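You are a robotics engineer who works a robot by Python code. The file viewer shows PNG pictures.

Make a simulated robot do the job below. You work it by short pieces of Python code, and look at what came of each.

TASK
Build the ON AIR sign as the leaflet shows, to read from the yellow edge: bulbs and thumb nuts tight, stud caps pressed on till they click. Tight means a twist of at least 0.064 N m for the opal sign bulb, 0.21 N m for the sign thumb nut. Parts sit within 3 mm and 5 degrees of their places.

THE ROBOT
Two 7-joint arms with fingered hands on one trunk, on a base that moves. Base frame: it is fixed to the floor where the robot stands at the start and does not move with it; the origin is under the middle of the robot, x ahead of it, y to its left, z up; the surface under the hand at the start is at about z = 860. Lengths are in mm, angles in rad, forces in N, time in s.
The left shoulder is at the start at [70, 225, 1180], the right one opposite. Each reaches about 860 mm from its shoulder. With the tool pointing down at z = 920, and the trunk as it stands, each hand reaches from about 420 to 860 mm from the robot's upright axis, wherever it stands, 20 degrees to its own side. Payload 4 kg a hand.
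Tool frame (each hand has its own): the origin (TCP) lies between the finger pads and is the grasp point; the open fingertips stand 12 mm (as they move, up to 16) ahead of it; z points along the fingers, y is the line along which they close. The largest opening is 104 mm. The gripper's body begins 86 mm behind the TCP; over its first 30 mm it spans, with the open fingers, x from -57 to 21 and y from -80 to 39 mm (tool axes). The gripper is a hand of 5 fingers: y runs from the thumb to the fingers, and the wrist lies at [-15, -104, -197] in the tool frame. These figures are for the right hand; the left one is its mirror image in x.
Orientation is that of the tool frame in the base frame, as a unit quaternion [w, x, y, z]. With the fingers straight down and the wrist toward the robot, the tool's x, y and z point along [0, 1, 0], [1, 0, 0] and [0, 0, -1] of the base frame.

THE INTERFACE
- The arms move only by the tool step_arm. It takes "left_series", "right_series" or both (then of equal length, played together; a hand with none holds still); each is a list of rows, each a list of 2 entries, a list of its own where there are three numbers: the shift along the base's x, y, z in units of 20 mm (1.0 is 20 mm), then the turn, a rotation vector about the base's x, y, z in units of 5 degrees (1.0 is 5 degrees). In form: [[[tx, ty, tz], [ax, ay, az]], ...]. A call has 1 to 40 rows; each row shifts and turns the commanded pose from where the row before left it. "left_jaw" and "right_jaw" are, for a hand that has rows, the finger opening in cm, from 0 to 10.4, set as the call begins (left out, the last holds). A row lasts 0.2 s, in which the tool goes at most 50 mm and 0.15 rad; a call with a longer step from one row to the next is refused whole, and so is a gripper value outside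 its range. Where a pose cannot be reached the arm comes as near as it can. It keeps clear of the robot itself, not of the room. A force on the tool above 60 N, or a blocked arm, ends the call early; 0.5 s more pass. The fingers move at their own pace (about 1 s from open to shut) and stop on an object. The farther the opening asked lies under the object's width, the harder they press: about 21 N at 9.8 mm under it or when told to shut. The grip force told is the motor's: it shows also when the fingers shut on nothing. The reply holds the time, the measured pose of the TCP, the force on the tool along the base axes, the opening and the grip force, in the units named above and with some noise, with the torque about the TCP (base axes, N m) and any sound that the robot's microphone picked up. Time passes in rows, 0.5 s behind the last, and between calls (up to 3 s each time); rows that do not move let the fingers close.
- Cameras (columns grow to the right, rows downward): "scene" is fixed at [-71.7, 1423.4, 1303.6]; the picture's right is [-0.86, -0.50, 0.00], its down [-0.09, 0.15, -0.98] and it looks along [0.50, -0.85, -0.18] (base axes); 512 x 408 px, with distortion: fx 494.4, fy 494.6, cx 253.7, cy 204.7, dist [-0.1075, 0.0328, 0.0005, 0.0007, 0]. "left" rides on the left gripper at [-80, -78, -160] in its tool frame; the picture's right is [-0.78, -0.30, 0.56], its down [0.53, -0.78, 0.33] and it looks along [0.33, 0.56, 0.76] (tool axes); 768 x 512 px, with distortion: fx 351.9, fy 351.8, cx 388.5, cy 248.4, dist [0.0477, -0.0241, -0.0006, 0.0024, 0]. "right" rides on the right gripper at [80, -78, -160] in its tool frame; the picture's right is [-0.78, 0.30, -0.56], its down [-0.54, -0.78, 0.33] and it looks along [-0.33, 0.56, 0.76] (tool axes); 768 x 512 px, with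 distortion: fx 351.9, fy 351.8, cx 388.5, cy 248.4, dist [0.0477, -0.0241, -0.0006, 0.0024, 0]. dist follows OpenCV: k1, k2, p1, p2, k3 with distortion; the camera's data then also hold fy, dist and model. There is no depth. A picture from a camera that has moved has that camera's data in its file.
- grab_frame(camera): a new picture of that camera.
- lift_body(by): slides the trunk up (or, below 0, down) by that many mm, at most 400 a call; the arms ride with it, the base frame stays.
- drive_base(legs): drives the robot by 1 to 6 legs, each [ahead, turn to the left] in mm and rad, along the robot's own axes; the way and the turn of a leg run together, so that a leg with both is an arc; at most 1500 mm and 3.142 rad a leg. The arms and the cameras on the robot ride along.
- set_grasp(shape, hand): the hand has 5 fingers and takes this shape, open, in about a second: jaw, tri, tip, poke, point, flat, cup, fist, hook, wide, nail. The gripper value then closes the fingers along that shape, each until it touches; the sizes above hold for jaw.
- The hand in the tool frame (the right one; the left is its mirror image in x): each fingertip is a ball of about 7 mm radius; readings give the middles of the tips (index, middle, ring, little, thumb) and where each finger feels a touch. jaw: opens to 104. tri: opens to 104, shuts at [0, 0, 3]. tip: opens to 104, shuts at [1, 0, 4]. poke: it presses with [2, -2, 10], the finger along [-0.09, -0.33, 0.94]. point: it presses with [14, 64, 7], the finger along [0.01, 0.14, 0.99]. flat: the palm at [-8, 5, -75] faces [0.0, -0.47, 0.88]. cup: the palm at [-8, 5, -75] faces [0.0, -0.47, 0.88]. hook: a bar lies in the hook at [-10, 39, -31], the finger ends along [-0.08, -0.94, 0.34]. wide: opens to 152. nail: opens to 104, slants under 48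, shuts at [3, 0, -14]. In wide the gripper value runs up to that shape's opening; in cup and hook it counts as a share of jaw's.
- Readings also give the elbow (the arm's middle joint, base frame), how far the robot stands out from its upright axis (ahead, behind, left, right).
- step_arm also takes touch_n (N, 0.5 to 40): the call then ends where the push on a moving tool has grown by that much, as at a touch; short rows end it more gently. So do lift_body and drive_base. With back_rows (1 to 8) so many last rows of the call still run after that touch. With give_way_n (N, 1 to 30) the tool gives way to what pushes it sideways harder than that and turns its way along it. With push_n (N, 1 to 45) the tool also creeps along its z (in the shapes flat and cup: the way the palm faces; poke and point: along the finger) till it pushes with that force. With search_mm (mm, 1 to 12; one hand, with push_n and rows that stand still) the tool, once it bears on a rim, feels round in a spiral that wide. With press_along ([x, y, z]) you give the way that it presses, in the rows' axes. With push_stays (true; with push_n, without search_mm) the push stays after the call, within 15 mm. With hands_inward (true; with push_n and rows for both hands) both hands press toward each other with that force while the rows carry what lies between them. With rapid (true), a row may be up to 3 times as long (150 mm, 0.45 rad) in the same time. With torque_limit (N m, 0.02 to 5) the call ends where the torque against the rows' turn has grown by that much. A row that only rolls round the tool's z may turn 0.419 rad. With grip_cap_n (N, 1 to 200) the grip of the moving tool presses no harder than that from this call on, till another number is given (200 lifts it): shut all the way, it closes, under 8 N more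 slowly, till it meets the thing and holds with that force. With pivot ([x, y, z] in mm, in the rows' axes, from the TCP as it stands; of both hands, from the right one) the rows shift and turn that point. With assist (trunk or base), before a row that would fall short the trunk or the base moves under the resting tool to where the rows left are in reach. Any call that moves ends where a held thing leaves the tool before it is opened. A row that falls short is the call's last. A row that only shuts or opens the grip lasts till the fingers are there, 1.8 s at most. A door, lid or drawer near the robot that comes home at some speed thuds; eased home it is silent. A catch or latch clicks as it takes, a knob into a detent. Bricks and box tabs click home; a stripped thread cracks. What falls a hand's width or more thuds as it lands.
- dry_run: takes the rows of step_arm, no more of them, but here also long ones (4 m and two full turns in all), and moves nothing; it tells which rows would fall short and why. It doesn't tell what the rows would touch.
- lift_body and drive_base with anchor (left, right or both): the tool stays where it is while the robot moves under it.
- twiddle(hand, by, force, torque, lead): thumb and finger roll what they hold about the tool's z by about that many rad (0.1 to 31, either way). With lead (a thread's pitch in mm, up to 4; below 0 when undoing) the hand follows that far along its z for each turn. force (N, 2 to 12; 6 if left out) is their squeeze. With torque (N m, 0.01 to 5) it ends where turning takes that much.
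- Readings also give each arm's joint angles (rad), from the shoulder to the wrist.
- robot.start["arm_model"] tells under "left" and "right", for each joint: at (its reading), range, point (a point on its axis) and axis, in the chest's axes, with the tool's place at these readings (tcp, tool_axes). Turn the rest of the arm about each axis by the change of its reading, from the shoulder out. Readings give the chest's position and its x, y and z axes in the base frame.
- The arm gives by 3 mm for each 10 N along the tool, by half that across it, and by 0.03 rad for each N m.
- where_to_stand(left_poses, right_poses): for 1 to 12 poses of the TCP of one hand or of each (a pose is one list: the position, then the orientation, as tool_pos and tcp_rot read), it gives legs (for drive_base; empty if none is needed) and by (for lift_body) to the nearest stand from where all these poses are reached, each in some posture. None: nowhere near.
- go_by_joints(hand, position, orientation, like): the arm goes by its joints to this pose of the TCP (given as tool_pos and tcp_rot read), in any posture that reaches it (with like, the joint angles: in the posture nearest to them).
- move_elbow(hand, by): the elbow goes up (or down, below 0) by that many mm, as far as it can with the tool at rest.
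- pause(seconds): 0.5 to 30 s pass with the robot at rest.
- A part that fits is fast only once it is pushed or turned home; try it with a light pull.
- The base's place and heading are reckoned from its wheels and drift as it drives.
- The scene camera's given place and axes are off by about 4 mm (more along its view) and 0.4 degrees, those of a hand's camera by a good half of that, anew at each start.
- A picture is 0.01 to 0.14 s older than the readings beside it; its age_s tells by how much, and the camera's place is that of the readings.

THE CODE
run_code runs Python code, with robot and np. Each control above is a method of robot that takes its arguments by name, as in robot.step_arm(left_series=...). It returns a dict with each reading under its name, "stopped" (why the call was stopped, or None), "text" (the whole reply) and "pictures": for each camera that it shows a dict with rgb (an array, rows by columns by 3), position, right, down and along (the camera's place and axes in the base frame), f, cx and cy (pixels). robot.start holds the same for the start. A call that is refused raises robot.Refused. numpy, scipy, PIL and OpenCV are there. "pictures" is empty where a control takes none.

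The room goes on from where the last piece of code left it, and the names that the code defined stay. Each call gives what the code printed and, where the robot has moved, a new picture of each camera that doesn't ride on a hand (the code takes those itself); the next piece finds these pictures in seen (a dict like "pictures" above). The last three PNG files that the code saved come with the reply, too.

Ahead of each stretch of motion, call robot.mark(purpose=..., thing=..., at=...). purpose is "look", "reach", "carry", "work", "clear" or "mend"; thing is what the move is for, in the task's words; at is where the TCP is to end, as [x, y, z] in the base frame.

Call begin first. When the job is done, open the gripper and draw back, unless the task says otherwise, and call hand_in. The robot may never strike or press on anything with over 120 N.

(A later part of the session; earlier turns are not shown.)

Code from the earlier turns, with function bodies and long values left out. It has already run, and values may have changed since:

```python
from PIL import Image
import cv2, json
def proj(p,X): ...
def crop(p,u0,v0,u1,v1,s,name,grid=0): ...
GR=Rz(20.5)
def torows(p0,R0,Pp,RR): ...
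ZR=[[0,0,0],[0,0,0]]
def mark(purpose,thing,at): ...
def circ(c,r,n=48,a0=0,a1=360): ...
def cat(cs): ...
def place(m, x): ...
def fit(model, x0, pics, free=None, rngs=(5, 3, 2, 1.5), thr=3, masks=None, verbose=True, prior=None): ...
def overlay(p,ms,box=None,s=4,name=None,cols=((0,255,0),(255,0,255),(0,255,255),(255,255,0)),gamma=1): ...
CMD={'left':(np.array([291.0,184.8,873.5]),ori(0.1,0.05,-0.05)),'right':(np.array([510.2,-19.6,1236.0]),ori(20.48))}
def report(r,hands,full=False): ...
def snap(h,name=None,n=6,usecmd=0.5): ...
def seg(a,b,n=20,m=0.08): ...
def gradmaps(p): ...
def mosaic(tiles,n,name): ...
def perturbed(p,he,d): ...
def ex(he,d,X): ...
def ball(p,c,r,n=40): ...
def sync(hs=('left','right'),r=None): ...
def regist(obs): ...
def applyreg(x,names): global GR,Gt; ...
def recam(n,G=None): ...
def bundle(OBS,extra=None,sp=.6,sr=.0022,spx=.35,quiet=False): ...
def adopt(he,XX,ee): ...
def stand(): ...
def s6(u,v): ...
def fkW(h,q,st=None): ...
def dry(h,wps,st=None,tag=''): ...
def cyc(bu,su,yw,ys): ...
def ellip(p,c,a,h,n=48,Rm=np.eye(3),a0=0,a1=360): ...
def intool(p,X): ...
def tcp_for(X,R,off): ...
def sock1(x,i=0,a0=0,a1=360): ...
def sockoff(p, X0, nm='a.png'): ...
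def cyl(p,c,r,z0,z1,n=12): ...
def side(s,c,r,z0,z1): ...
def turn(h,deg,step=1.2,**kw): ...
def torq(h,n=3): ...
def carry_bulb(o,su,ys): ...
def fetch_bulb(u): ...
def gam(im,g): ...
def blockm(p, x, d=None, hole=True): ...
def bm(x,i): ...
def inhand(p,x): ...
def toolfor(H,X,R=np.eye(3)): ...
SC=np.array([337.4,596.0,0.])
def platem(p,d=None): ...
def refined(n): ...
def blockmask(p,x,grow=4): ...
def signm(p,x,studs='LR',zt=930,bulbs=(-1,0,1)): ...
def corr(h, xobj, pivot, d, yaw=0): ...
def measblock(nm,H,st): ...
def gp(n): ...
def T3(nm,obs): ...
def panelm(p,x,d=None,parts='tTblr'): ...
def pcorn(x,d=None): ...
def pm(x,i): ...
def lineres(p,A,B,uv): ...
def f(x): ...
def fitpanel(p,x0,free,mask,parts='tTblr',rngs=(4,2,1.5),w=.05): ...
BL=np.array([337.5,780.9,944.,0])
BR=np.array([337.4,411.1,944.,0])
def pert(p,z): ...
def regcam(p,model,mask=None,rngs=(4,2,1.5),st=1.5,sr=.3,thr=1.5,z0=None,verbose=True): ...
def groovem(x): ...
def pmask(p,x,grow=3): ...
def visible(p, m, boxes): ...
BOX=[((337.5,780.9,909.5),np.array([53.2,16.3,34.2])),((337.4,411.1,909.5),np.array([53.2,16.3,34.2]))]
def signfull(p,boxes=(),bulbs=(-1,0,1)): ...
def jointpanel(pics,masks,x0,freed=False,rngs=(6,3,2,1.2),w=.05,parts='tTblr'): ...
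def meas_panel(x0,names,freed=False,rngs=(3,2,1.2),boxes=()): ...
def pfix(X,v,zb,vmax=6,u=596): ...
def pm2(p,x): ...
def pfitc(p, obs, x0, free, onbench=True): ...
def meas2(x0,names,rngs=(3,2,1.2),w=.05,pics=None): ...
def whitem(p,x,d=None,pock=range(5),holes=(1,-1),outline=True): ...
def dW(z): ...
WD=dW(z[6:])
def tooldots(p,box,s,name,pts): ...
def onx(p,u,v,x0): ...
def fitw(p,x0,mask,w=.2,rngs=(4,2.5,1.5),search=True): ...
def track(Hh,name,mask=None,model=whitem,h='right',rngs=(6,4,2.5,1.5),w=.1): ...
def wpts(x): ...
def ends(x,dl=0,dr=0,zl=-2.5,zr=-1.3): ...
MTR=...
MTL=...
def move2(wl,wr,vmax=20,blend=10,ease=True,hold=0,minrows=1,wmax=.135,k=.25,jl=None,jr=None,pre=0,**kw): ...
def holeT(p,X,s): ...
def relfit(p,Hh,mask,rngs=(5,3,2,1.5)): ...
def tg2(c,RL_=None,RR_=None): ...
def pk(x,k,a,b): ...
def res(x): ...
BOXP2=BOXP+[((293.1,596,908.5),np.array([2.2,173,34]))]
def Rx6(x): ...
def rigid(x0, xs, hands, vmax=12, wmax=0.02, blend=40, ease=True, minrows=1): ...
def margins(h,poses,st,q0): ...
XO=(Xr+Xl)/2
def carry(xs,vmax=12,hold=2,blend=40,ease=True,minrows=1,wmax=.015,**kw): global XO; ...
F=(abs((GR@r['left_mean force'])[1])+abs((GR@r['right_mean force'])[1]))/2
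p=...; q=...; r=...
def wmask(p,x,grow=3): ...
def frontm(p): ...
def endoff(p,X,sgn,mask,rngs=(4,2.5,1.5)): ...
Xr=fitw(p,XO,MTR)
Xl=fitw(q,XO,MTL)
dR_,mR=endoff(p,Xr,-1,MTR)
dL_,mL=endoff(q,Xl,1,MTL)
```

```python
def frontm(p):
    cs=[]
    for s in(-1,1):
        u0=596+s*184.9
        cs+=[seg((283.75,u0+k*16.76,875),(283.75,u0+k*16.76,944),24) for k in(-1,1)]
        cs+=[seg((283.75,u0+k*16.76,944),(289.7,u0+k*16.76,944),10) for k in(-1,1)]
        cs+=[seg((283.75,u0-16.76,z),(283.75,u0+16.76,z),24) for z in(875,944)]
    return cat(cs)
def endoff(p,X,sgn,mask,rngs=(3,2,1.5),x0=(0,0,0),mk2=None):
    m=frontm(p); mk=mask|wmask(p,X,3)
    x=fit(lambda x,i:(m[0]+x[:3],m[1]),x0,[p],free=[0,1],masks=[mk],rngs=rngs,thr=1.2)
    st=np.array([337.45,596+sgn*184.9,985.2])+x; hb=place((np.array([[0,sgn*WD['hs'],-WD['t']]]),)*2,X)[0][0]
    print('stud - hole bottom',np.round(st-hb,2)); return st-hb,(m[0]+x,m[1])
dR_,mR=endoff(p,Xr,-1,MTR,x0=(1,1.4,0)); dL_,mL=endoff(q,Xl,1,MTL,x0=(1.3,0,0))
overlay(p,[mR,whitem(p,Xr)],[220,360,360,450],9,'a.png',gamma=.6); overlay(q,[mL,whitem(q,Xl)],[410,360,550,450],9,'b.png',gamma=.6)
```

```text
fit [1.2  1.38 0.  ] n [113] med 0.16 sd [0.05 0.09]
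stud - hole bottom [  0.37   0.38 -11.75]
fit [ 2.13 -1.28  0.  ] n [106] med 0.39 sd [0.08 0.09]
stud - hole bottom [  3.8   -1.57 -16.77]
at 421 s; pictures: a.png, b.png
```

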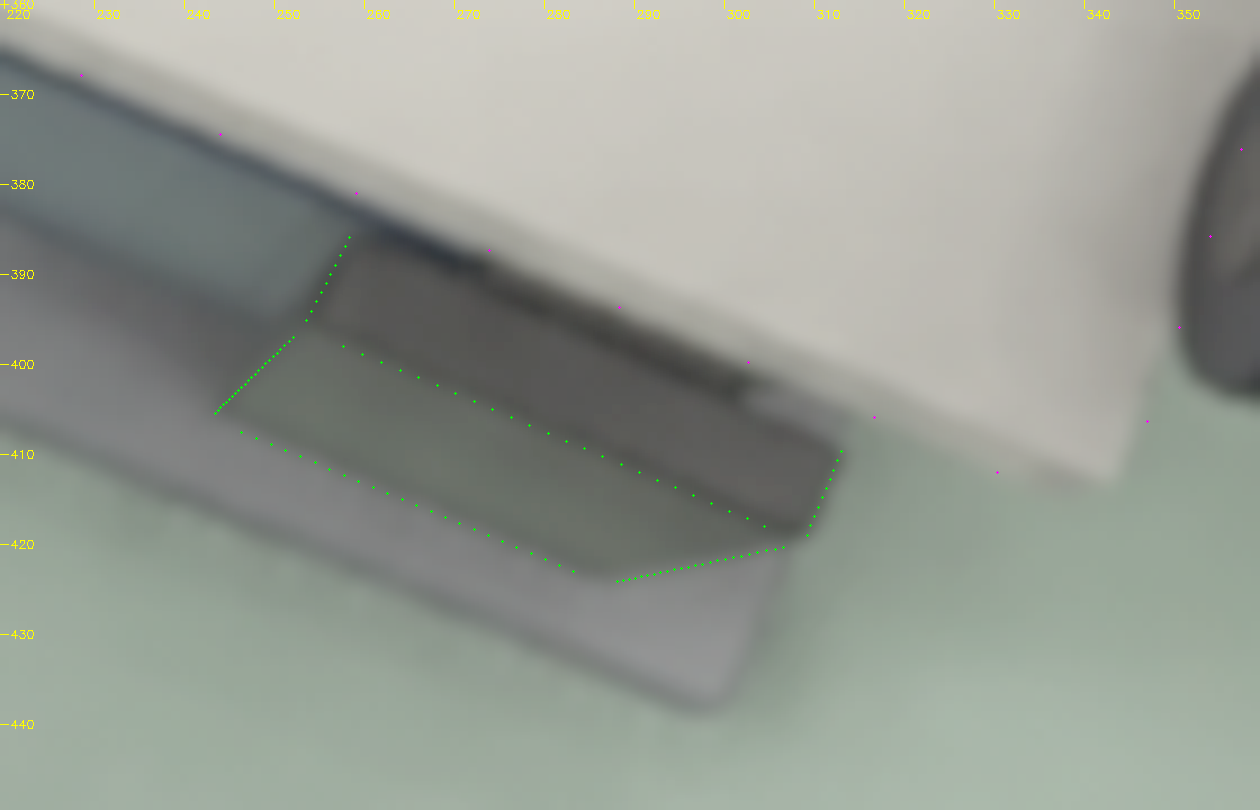

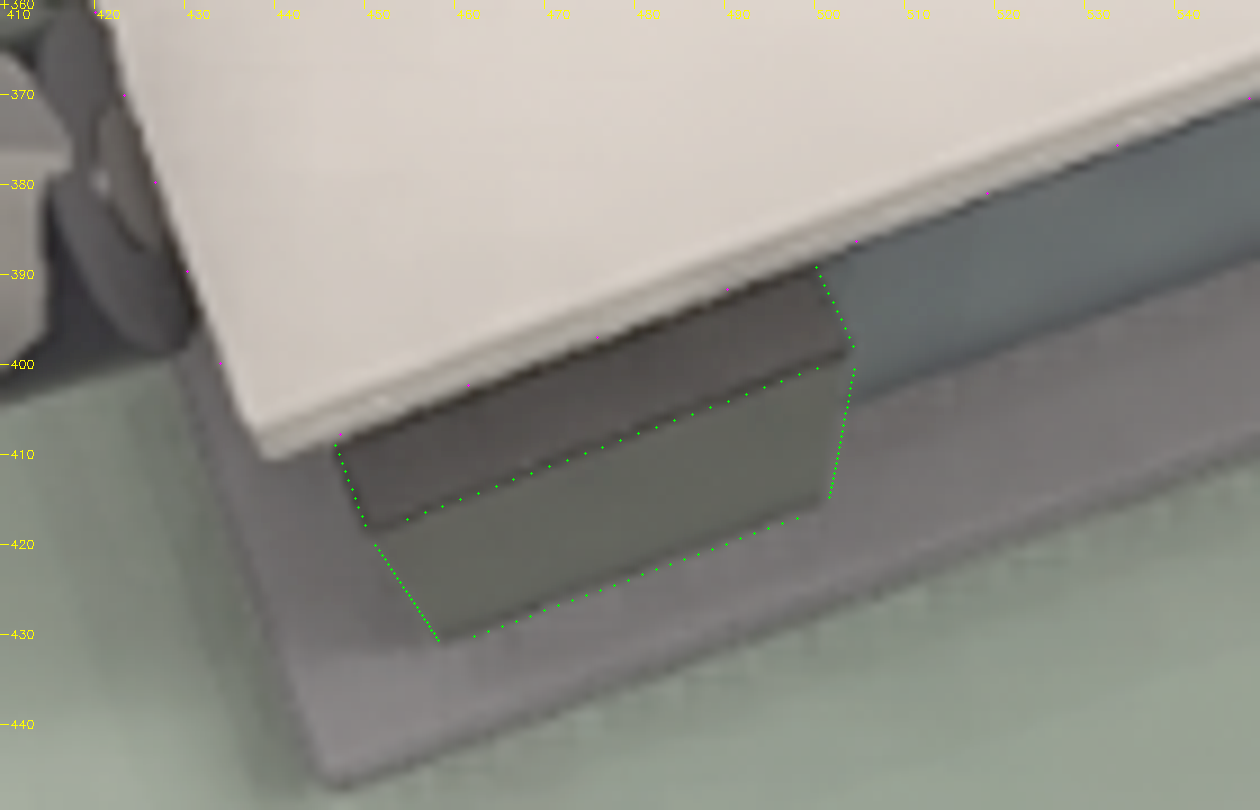

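```python
XO=(Xr+Xl)/2
CMD0={h:CMD[h] for h in CMD}
def carry(xs,vmax=12,hold=2,blend=40,ease=True,minrows=1,wmax=.015,spread=0,**kw):
    global XO
    o=rigid(XO,xs,CMD,vmax=vmax,blend=blend,ease=ease,minrows=minrows,wmax=wmax)
    for h in o:
        n=len(o[h][0]); o[h]=(o[h][0]+np.outer(np.arange(1,n+1)/n,[0,spread/2*(1 if h=='left' else -1),0]),o[h][1])
        rr=robot.dry_run(**{h+'_series':torows(*CMD[h],*o[h])})
        if 'every row' not in rr['text'].split('\n')[0]: print(h,rr['text'][:300]); return None
    r=robot.step_arm(**{h+'_series':torows(*CMD[h],*o[h])+[ZR]*hold for h in o},**kw)
    for h in o: CMD[h]=(o[h][0][-1],o[h][1][-1])
    XO=np.array(xs[-1],float); report(r,['left','right'])
    if 'left_mean force' in r: print('mean',np.round(GR@r['left_mean force'],1),np.round(GR@r['right_mean force'],1))
    return r
mark('carry','white letter plate',(339,389,985))
r=carry([[XO[0]+1.9,XO[1]-.6,994.9,XO[3]-.53,0,0]],vmax=4,spread=1.5,ease=False)
def measW(names):
    p=snap('right',names[0],n=4); q=snap('left',names[1],n=4)
    Xr=fitw(p,XO,MTR); Xl=fitw(q,XO,MTL)
    dR_,mR=endoff(p,Xr,-1,MTR,x0=(1,1.4,0)); dL_,mL=endoff(q,Xl,1,MTL,x0=(2,-1,0))
    ims=[]
    for pp,X_,sg,m in((q,Xl,1,mL),(p,Xr,-1,mR)):
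        c=wpts(X_)[4 if sg>0 else 5]; uv=proj(pp,c)[0].astype(int)
        ims.append(overlay(pp,[circ(c,4.5)],[uv[0]-16,uv[1]-16,uv[0]+16,uv[1]+16],22,None,gamma=.7))
    Image.fromarray(np.hstack(ims)).save('c.png')
    overlay(p,[mR,whitem(p,Xr)],[220,350,380,460],8,'a.png',gamma=.6); overlay(q,[mL,whitem(q,Xl)],[400,350,560,460],8,'b.png',gamma=.6)
    return p,q,Xr,Xl,dR_,dL_
p,q,Xr,Xl,dR_,dL_=measW(('r54','l33'))
```

```text
left_touch: [[-5.1, 37.1, -4.1], -, -, -, [-6.5, -37.4, -7.5]]
   right_touch: [[4.4, 35.0, -0.2], -, -, -, [4.7, -35.4, -1.0]]
left W [341.  799.8 979.6] [ -1.24   2.59 -23.14] cmd [341.6 802.7 980.5] [ -1.05   2.62 -22.75] F [ 1.1 19.5 -1.6] T [-0.149 -0.002  0.24 ] gap 53.1 grip 0.2 elbow [ -42.  750. 1104.] t 422.7
right W [338.2 388.8 986.8] [ 0.46  1.94 10.09] cmd [339.3 388.  987.7] [-0.36  2.09 10.06] F [ -1.1 -18.1  -2.2] T [ 0.037  0.014 -0.02 ] gap 51.7 grip 0.1 elbow [ 401.   84. 1223.] t 422.7
mean [ 0.6 18.8 -1.8] [ -0.6 -18.7  -1.7]
fit [339.03 594.32 994.92  -0.6    0.33  -0.04] n [292] med 0.17 sd [0.09 0.06 0.13 0.05 0.11 0.09]
fit [338.27 594.7  994.46  -0.71   0.21  -0.11] n [282] med 0.1 sd [0.08 0.07 0.1  0.04 0.09 0.06]
fit [-0.04 -0.04  0.  ] n [112] med 0.2 sd [0.05 0.09]
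stud - hole bottom [ 0.37  1.64 -2.35]
fit [ 1.17 -1.34  0.  ] n [113] med 0.25 sd [0.06 0.07]
stud - hole bottom [-1.91 -0.   -1.39]
at 423 s; pictures: scene, c.png, a.png, b.png
```

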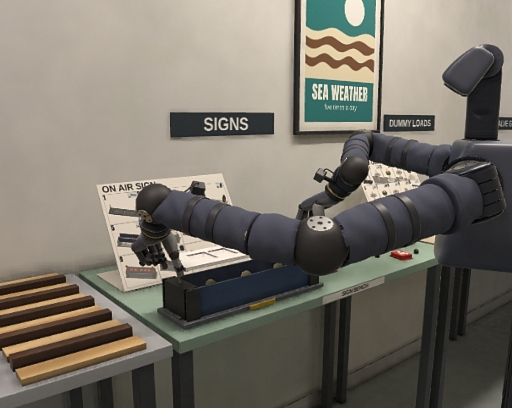

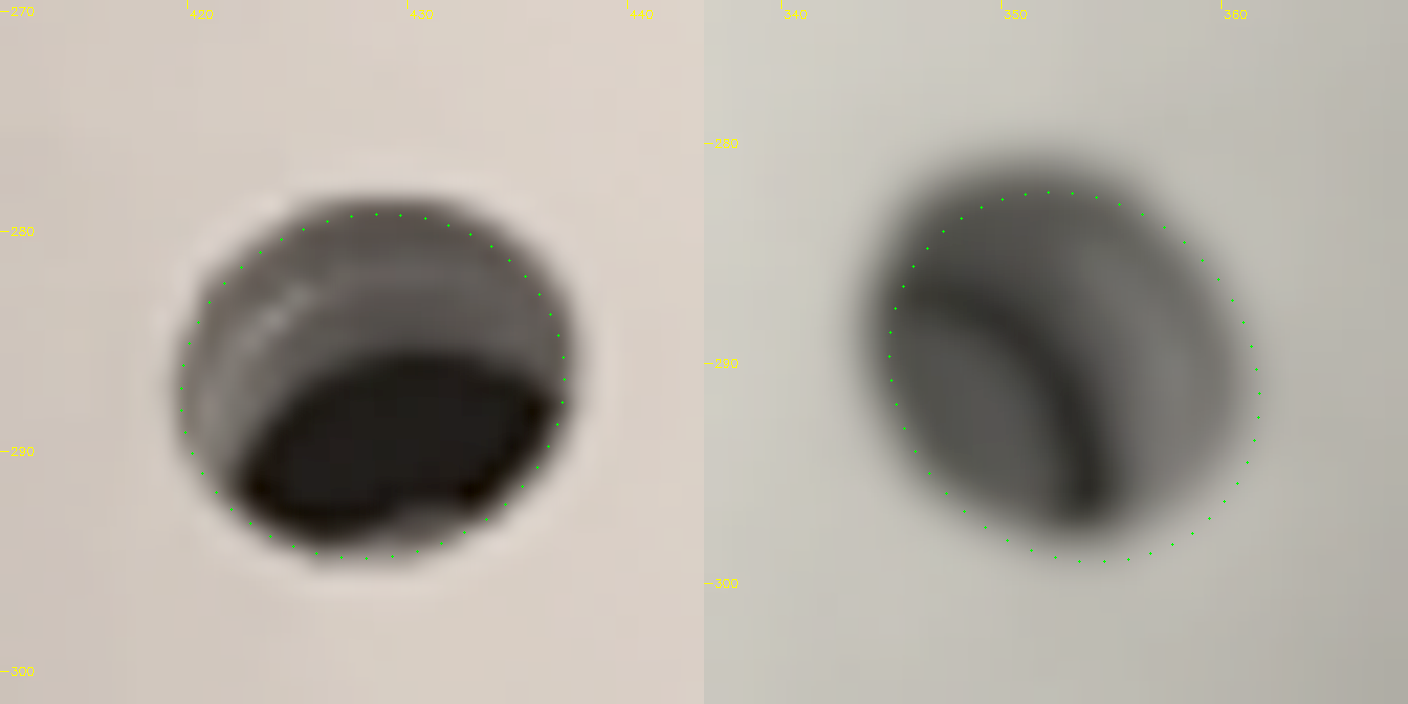

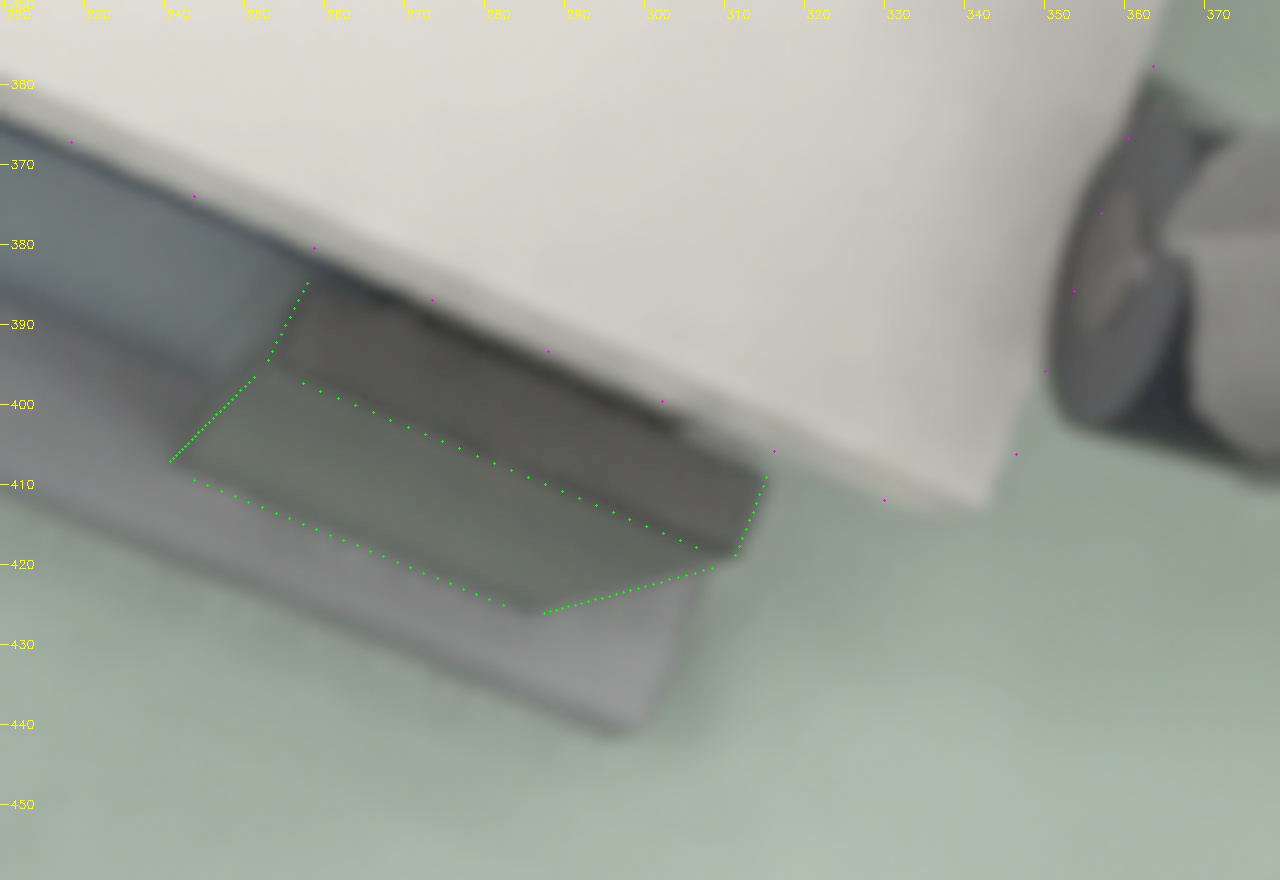

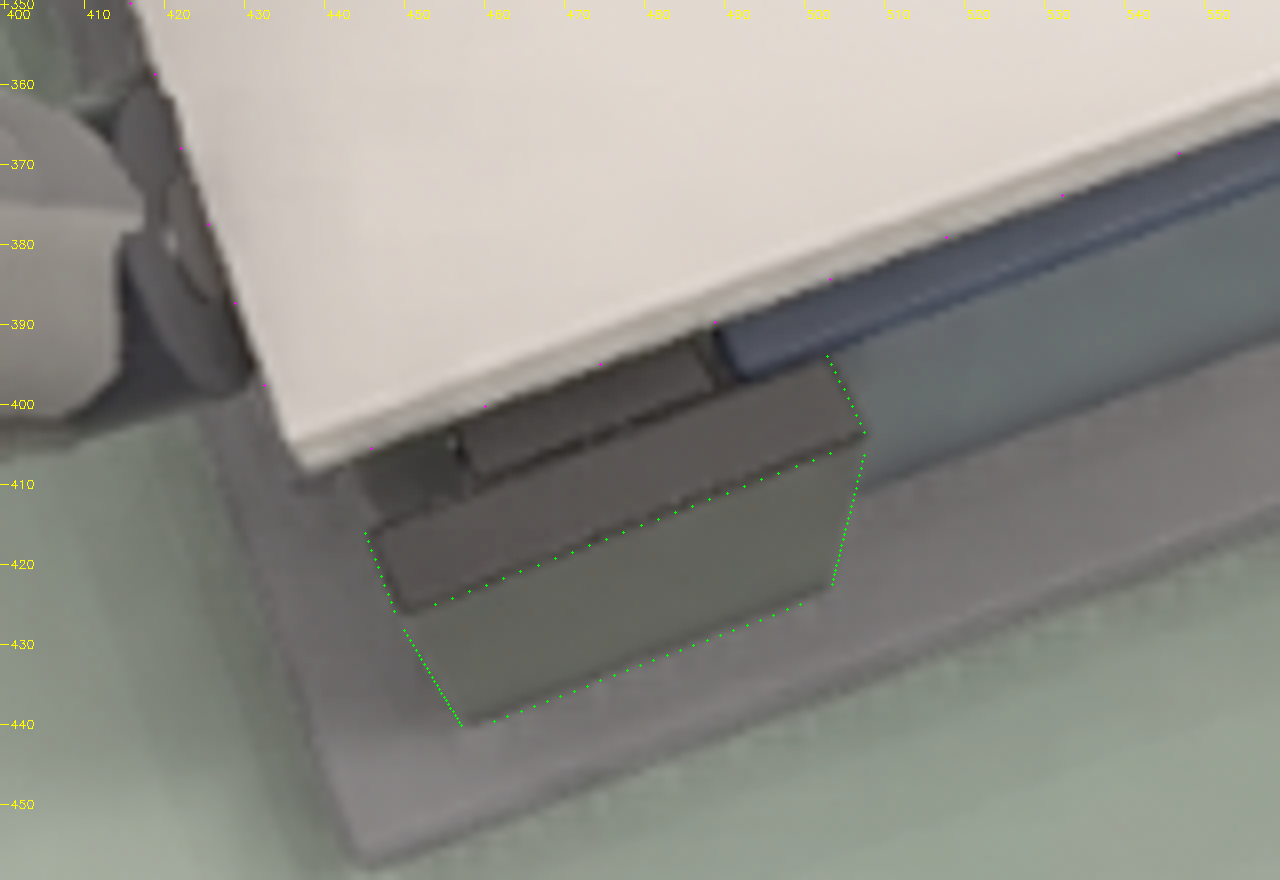

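```python
def holeview(dL,dR,name='c.png'):
    ims=[]
    for pp,X_,sg,d in((q,Xl,1,dL),(p,Xr,-1,dR)):
        c=wpts(X_)[4 if sg>0 else 5]; uv=proj(pp,c)[0].astype(int); hb=c-[0,0,7.5]
        ims.append(overlay(pp,[circ(c,4.5),circ(hb,4.5),circ(hb+d,3.9),circ(hb+d,3.0)],[uv[0]-16,uv[1]-14,uv[0]+16,uv[1]+22],22,None,gamma=.5))
    Image.fromarray(np.hstack(ims)).save(name)
holeview(dL_,dR_)
```

```text
at 423 s; pictures: c.png
```

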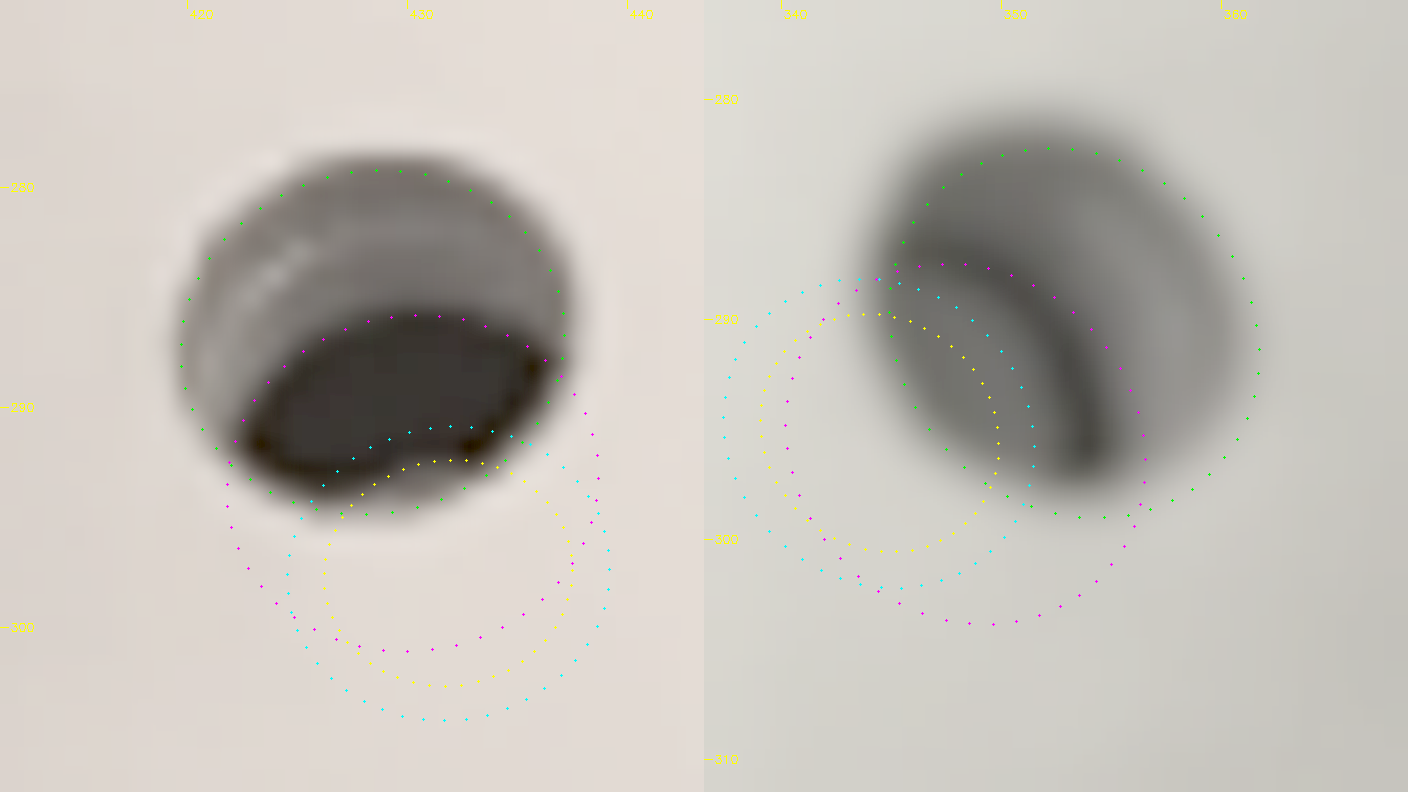

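```python
x=XO.copy(); x[0]-=.45; x[1]+=.1; x[2]-=1.2; x[3]+=.48
r=carry([x],vmax=1.2,ease=False,minrows=2)
p,q,Xr,Xl,dR_,dL_=measW(('r54','l33')); holeview(dL_,dR_)
```

```text
left_touch: [[-6.1, 36.6, -3.9], -, -, -, [-6.5, -38.3, -8.0]]
   right_touch: [[3.8, 34.8, 0.1], -, -, -, [4.6, -34.9, -0.8]]
left W [340.2 800.2 978.7] [ -0.55   2.72 -22.89] cmd [339.4 802.8 979.3] [ -0.57   2.62 -22.75] F [ 0.6 19.2 -1.5] T [-0.166 -0.041  0.28 ] gap 52.8 grip 0.1 elbow [ -50.  753. 1106.] t 423.7
right W [339.8 390.3 986.5] [0.75 2.13 9.76] cmd [340.6 388.1 986.5] [ 0.12  2.09 10.06] F [  0.1 -18.2  -1.9] T [0.023 0.051 0.   ] gap 51.7 grip 0.0 elbow [ 401.   84. 1223.] t 423.7
mean [ 0.4 18.3 -1.5] [ -0.5 -18.7  -1.2]
fit [338.8  595.69 994.14  -0.1    0.29  -0.15] n [290] med 0.18 sd [0.09 0.06 0.13 0.05 0.11 0.09]
fit [339.68 595.41 993.49  -0.08   0.22  -0.19] n [282] med 0.1 sd [0.07 0.06 0.1  0.04 0.09 0.06]
fit [0.14 1.12 0.  ] n [113] med 0.17 sd [0.05 0.08]
stud - hole bottom [-0.84  1.44 -1.93]
fit [ 2.72 -1.23  0.  ] n [113] med 0.37 sd [0.07 0.08]
stud - hole bottom [ 0.28 -0.62 -0.16]
at 424 s; pictures: scene, a.png, b.png, c.png
```

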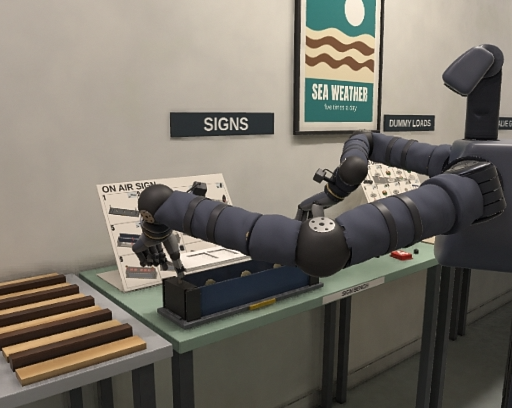

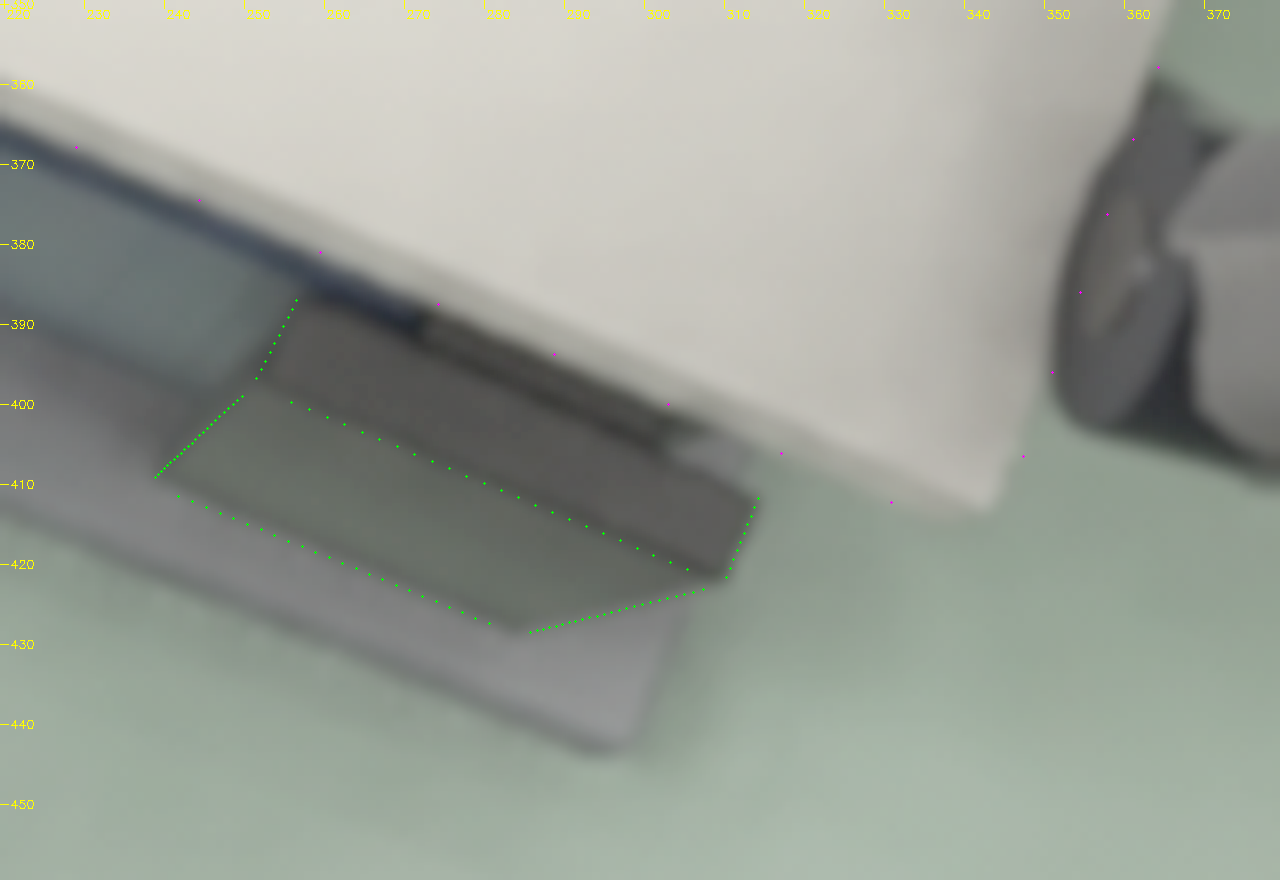

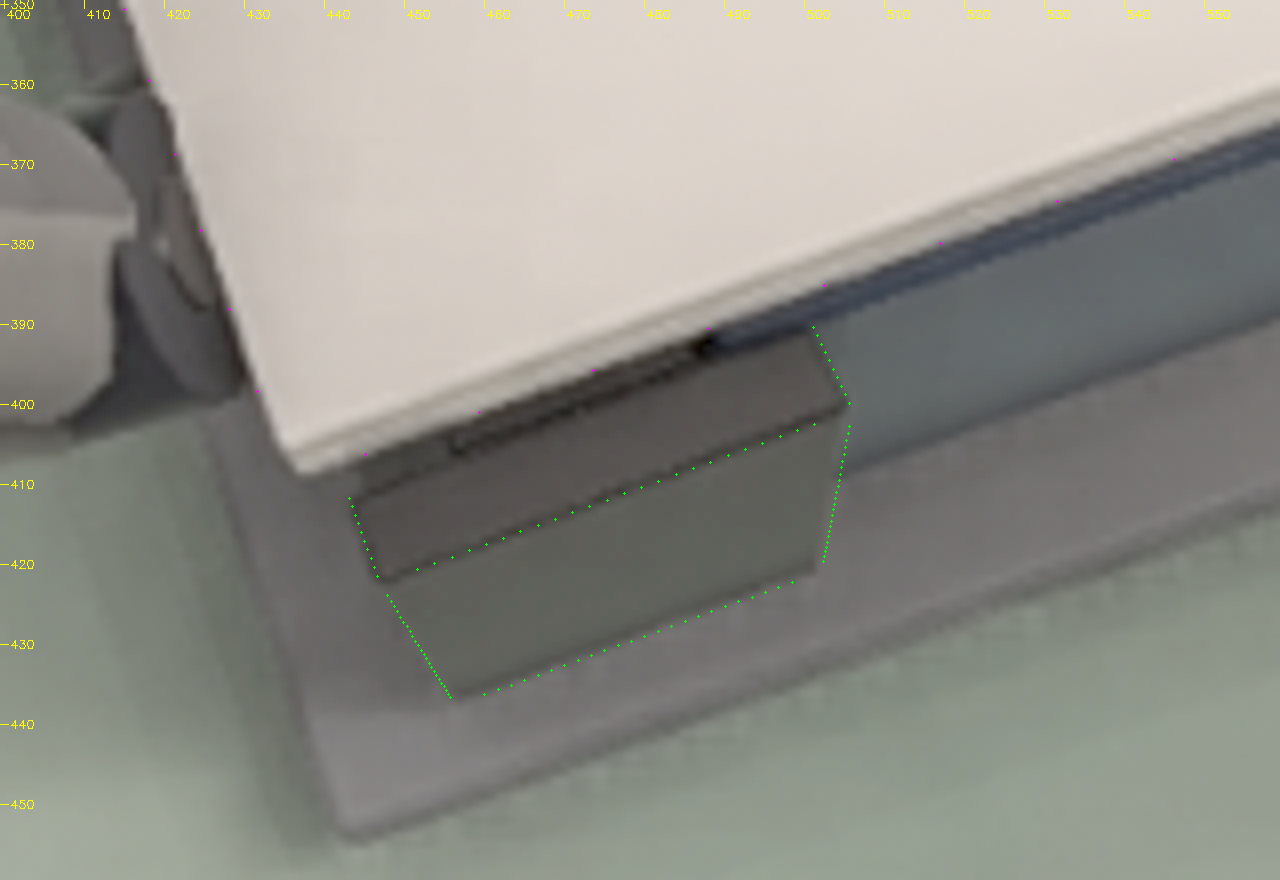

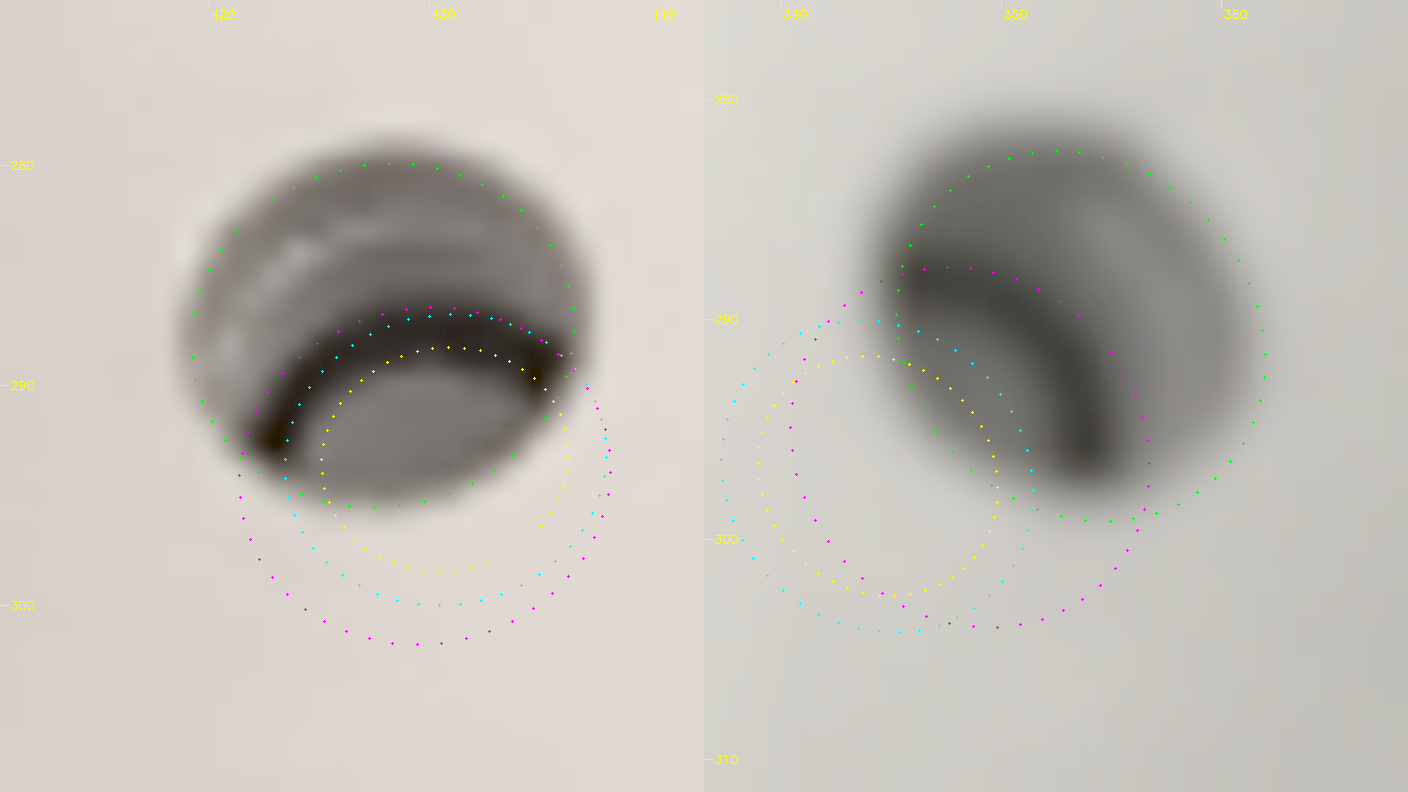

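```python
x=XO.copy(); x[2]-=9
mark('carry','white letter plate',(340,388,955))
r=carry([x],vmax=2,ease=False,spread=1.5)
p=snap('right','r55',n=3); q=snap('left','l34',n=3)
Image.fromarray(np.hstack([crop(q,380,240,480,340,7,None),crop(p,300,240,400,340,7,None)])).save('a.png')
```

```text
left_touch: [[-4.8, 37.5, -5.3], -, -, -, [-6.7, -38.7, -8.2]]
   right_touch: [[3.7, 34.3, -0.2], -, -, -, [5.2, -35.7, -0.5]]
left W [338.8 800.3 970. ] [ -0.4    2.43 -22.88] cmd [339.4 803.5 970.3] [ -0.57   2.62 -22.75] F [ 0.8 16.8 -1.6] T [-0.148 -0.034  0.23 ] gap 52.7 grip 0.0 elbow [ -51.  750. 1100.] t 425.6
right W [340.3 389.  976.5] [0.66 2.32 9.9 ] cmd [340.6 387.3 977.5] [ 0.12  2.09 10.06] F [ -0.1 -17.3  -1. ] T [ 0.034  0.023 -0.06 ] gap 52.6 grip 0.1 elbow [ 400.   91. 1218.] t 425.6
mean [ 0.5 17.8 -1.8] [ -0.6 -17.3  -1.8]
at 426 s; pictures: scene, a.png
```

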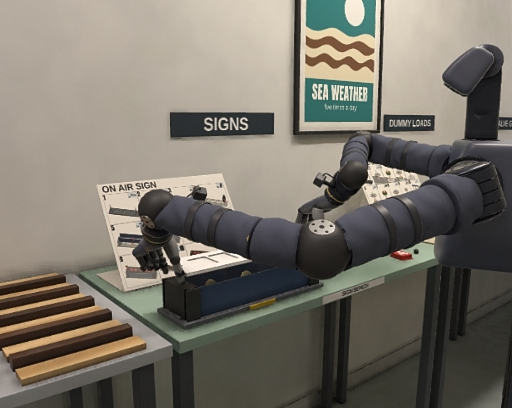

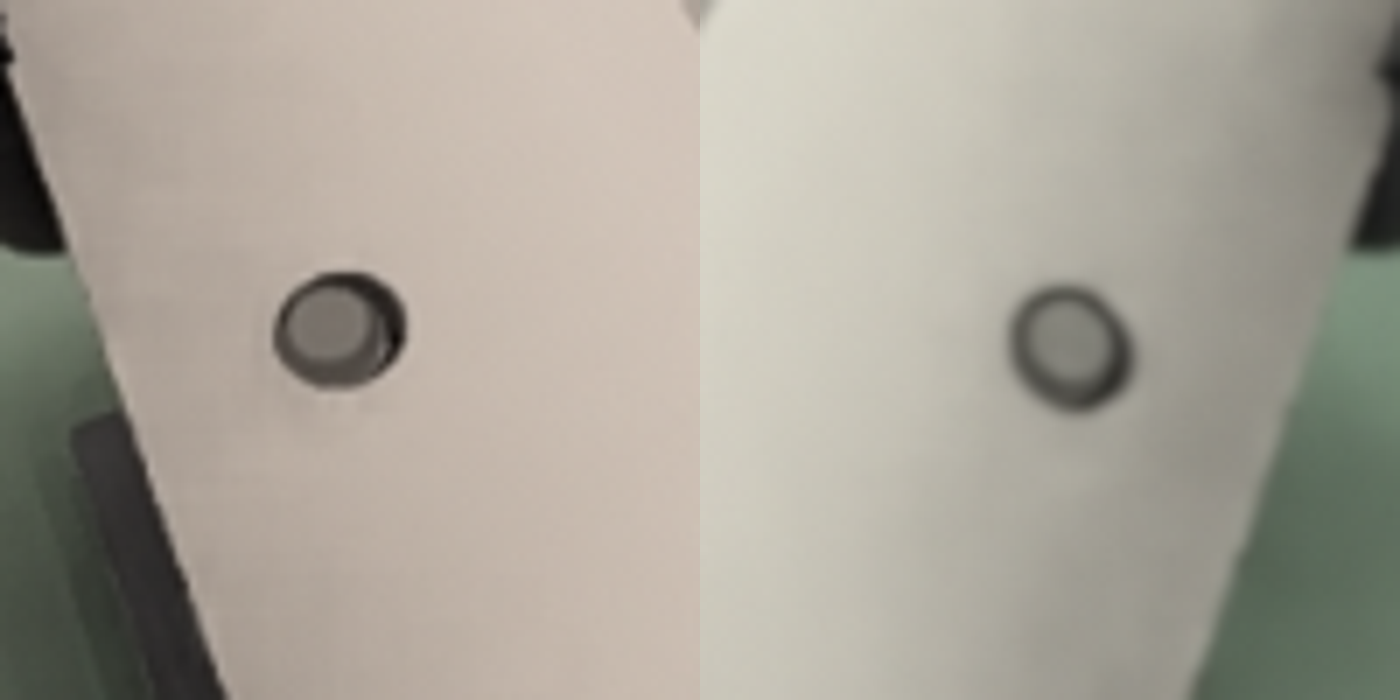

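```python
x=XO.copy(); x[2]-=16
r=carry([x],vmax=4,ease=False,spread=4,hold=0)
x=XO.copy(); x[2]-=9
r=carry([x],vmax=1.5,ease=False,spread=22,hold=1)
p=snap('right','r56',n=3); q=snap('left','l35',n=3); s=snap('scene','s18')
Xr=fitw(p,[337.4,596,951.5,0,0,0],MTR); Xl=fitw(q,[337.4,596,951.5,0,0,0],MTL)
overlay(p,[whitem(p,Xr)],[0,0,768,512],2,'a.png'); overlay(q,[whitem(q,Xl)],[0,0,768,512],2,'b.png'); crop(s,140,220,360,335,6,'c.png');
```

```text
left_touch: [[-6.0, 36.8, -3.5], -, -, -, [-1.7, -38.4, 3.0]]
   right_touch: [[5.3, 34.9, 0.4], -, -, -, [7.4, -35.9, -1.0]]
left W [339.9 801.6 957.3] [ -0.86   2.56 -22.82] cmd [339.4 805.5 954.3] [ -0.57   2.62 -22.75] F [-0.5 13.8  3.5] T [-0.11   0.151  0.14 ] gap 52.7 grip 0.1 elbow [ -46.  749. 1095.] t 426.9
right W [338.3 388.8 962.7] [ 0.9   2.04 10.16] cmd [340.6 385.3 961.5] [ 0.12  2.09 10.06] F [ -0.3 -12.7  -1.8] T [-0.023  0.034 -0.03 ] gap 52.4 grip 0.1 elbow [ 404.   88. 1209.] t 426.9
   left_touch: [[-4.8, 33.2, 6.3], -, -, -, -]
left W [342.3 806.7 943.5] [ -1.5    2.17 -23.18] cmd [339.4 816.5 945.3] [ -0.57   2.62 -22.75] F [-0.2  0.9  0.8] T [ 0.005 -0.041 -0.01 ] gap 51.6 grip 0.0 elbow [ -37.  747. 1091.] t 429.5
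right W [340.9 383.2 952.2] [ 1.07  2.08 10.59] cmd [340.6 374.3 952.5] [ 0.12  2.09 10.06] F [0.4 0.8 0.3] T [-0.015 -0.016  0.02 ] gap 52.2 grip 0.1 elbow [ 404.   80. 1204.] t 429.5
fit [338.71 595.97 952.06  -0.1   -0.32   0.04] n [287] med 0.17 sd [0.09 0.06 0.13 0.04 0.12 0.08]
fit [339.79 596.23 950.12  -0.1   -0.53  -0.07] n [285] med 0.1 sd [0.07 0.06 0.11 0.04 0.11 0.06]
at 430 s; pictures: scene, a.png, b.png, c.png
```

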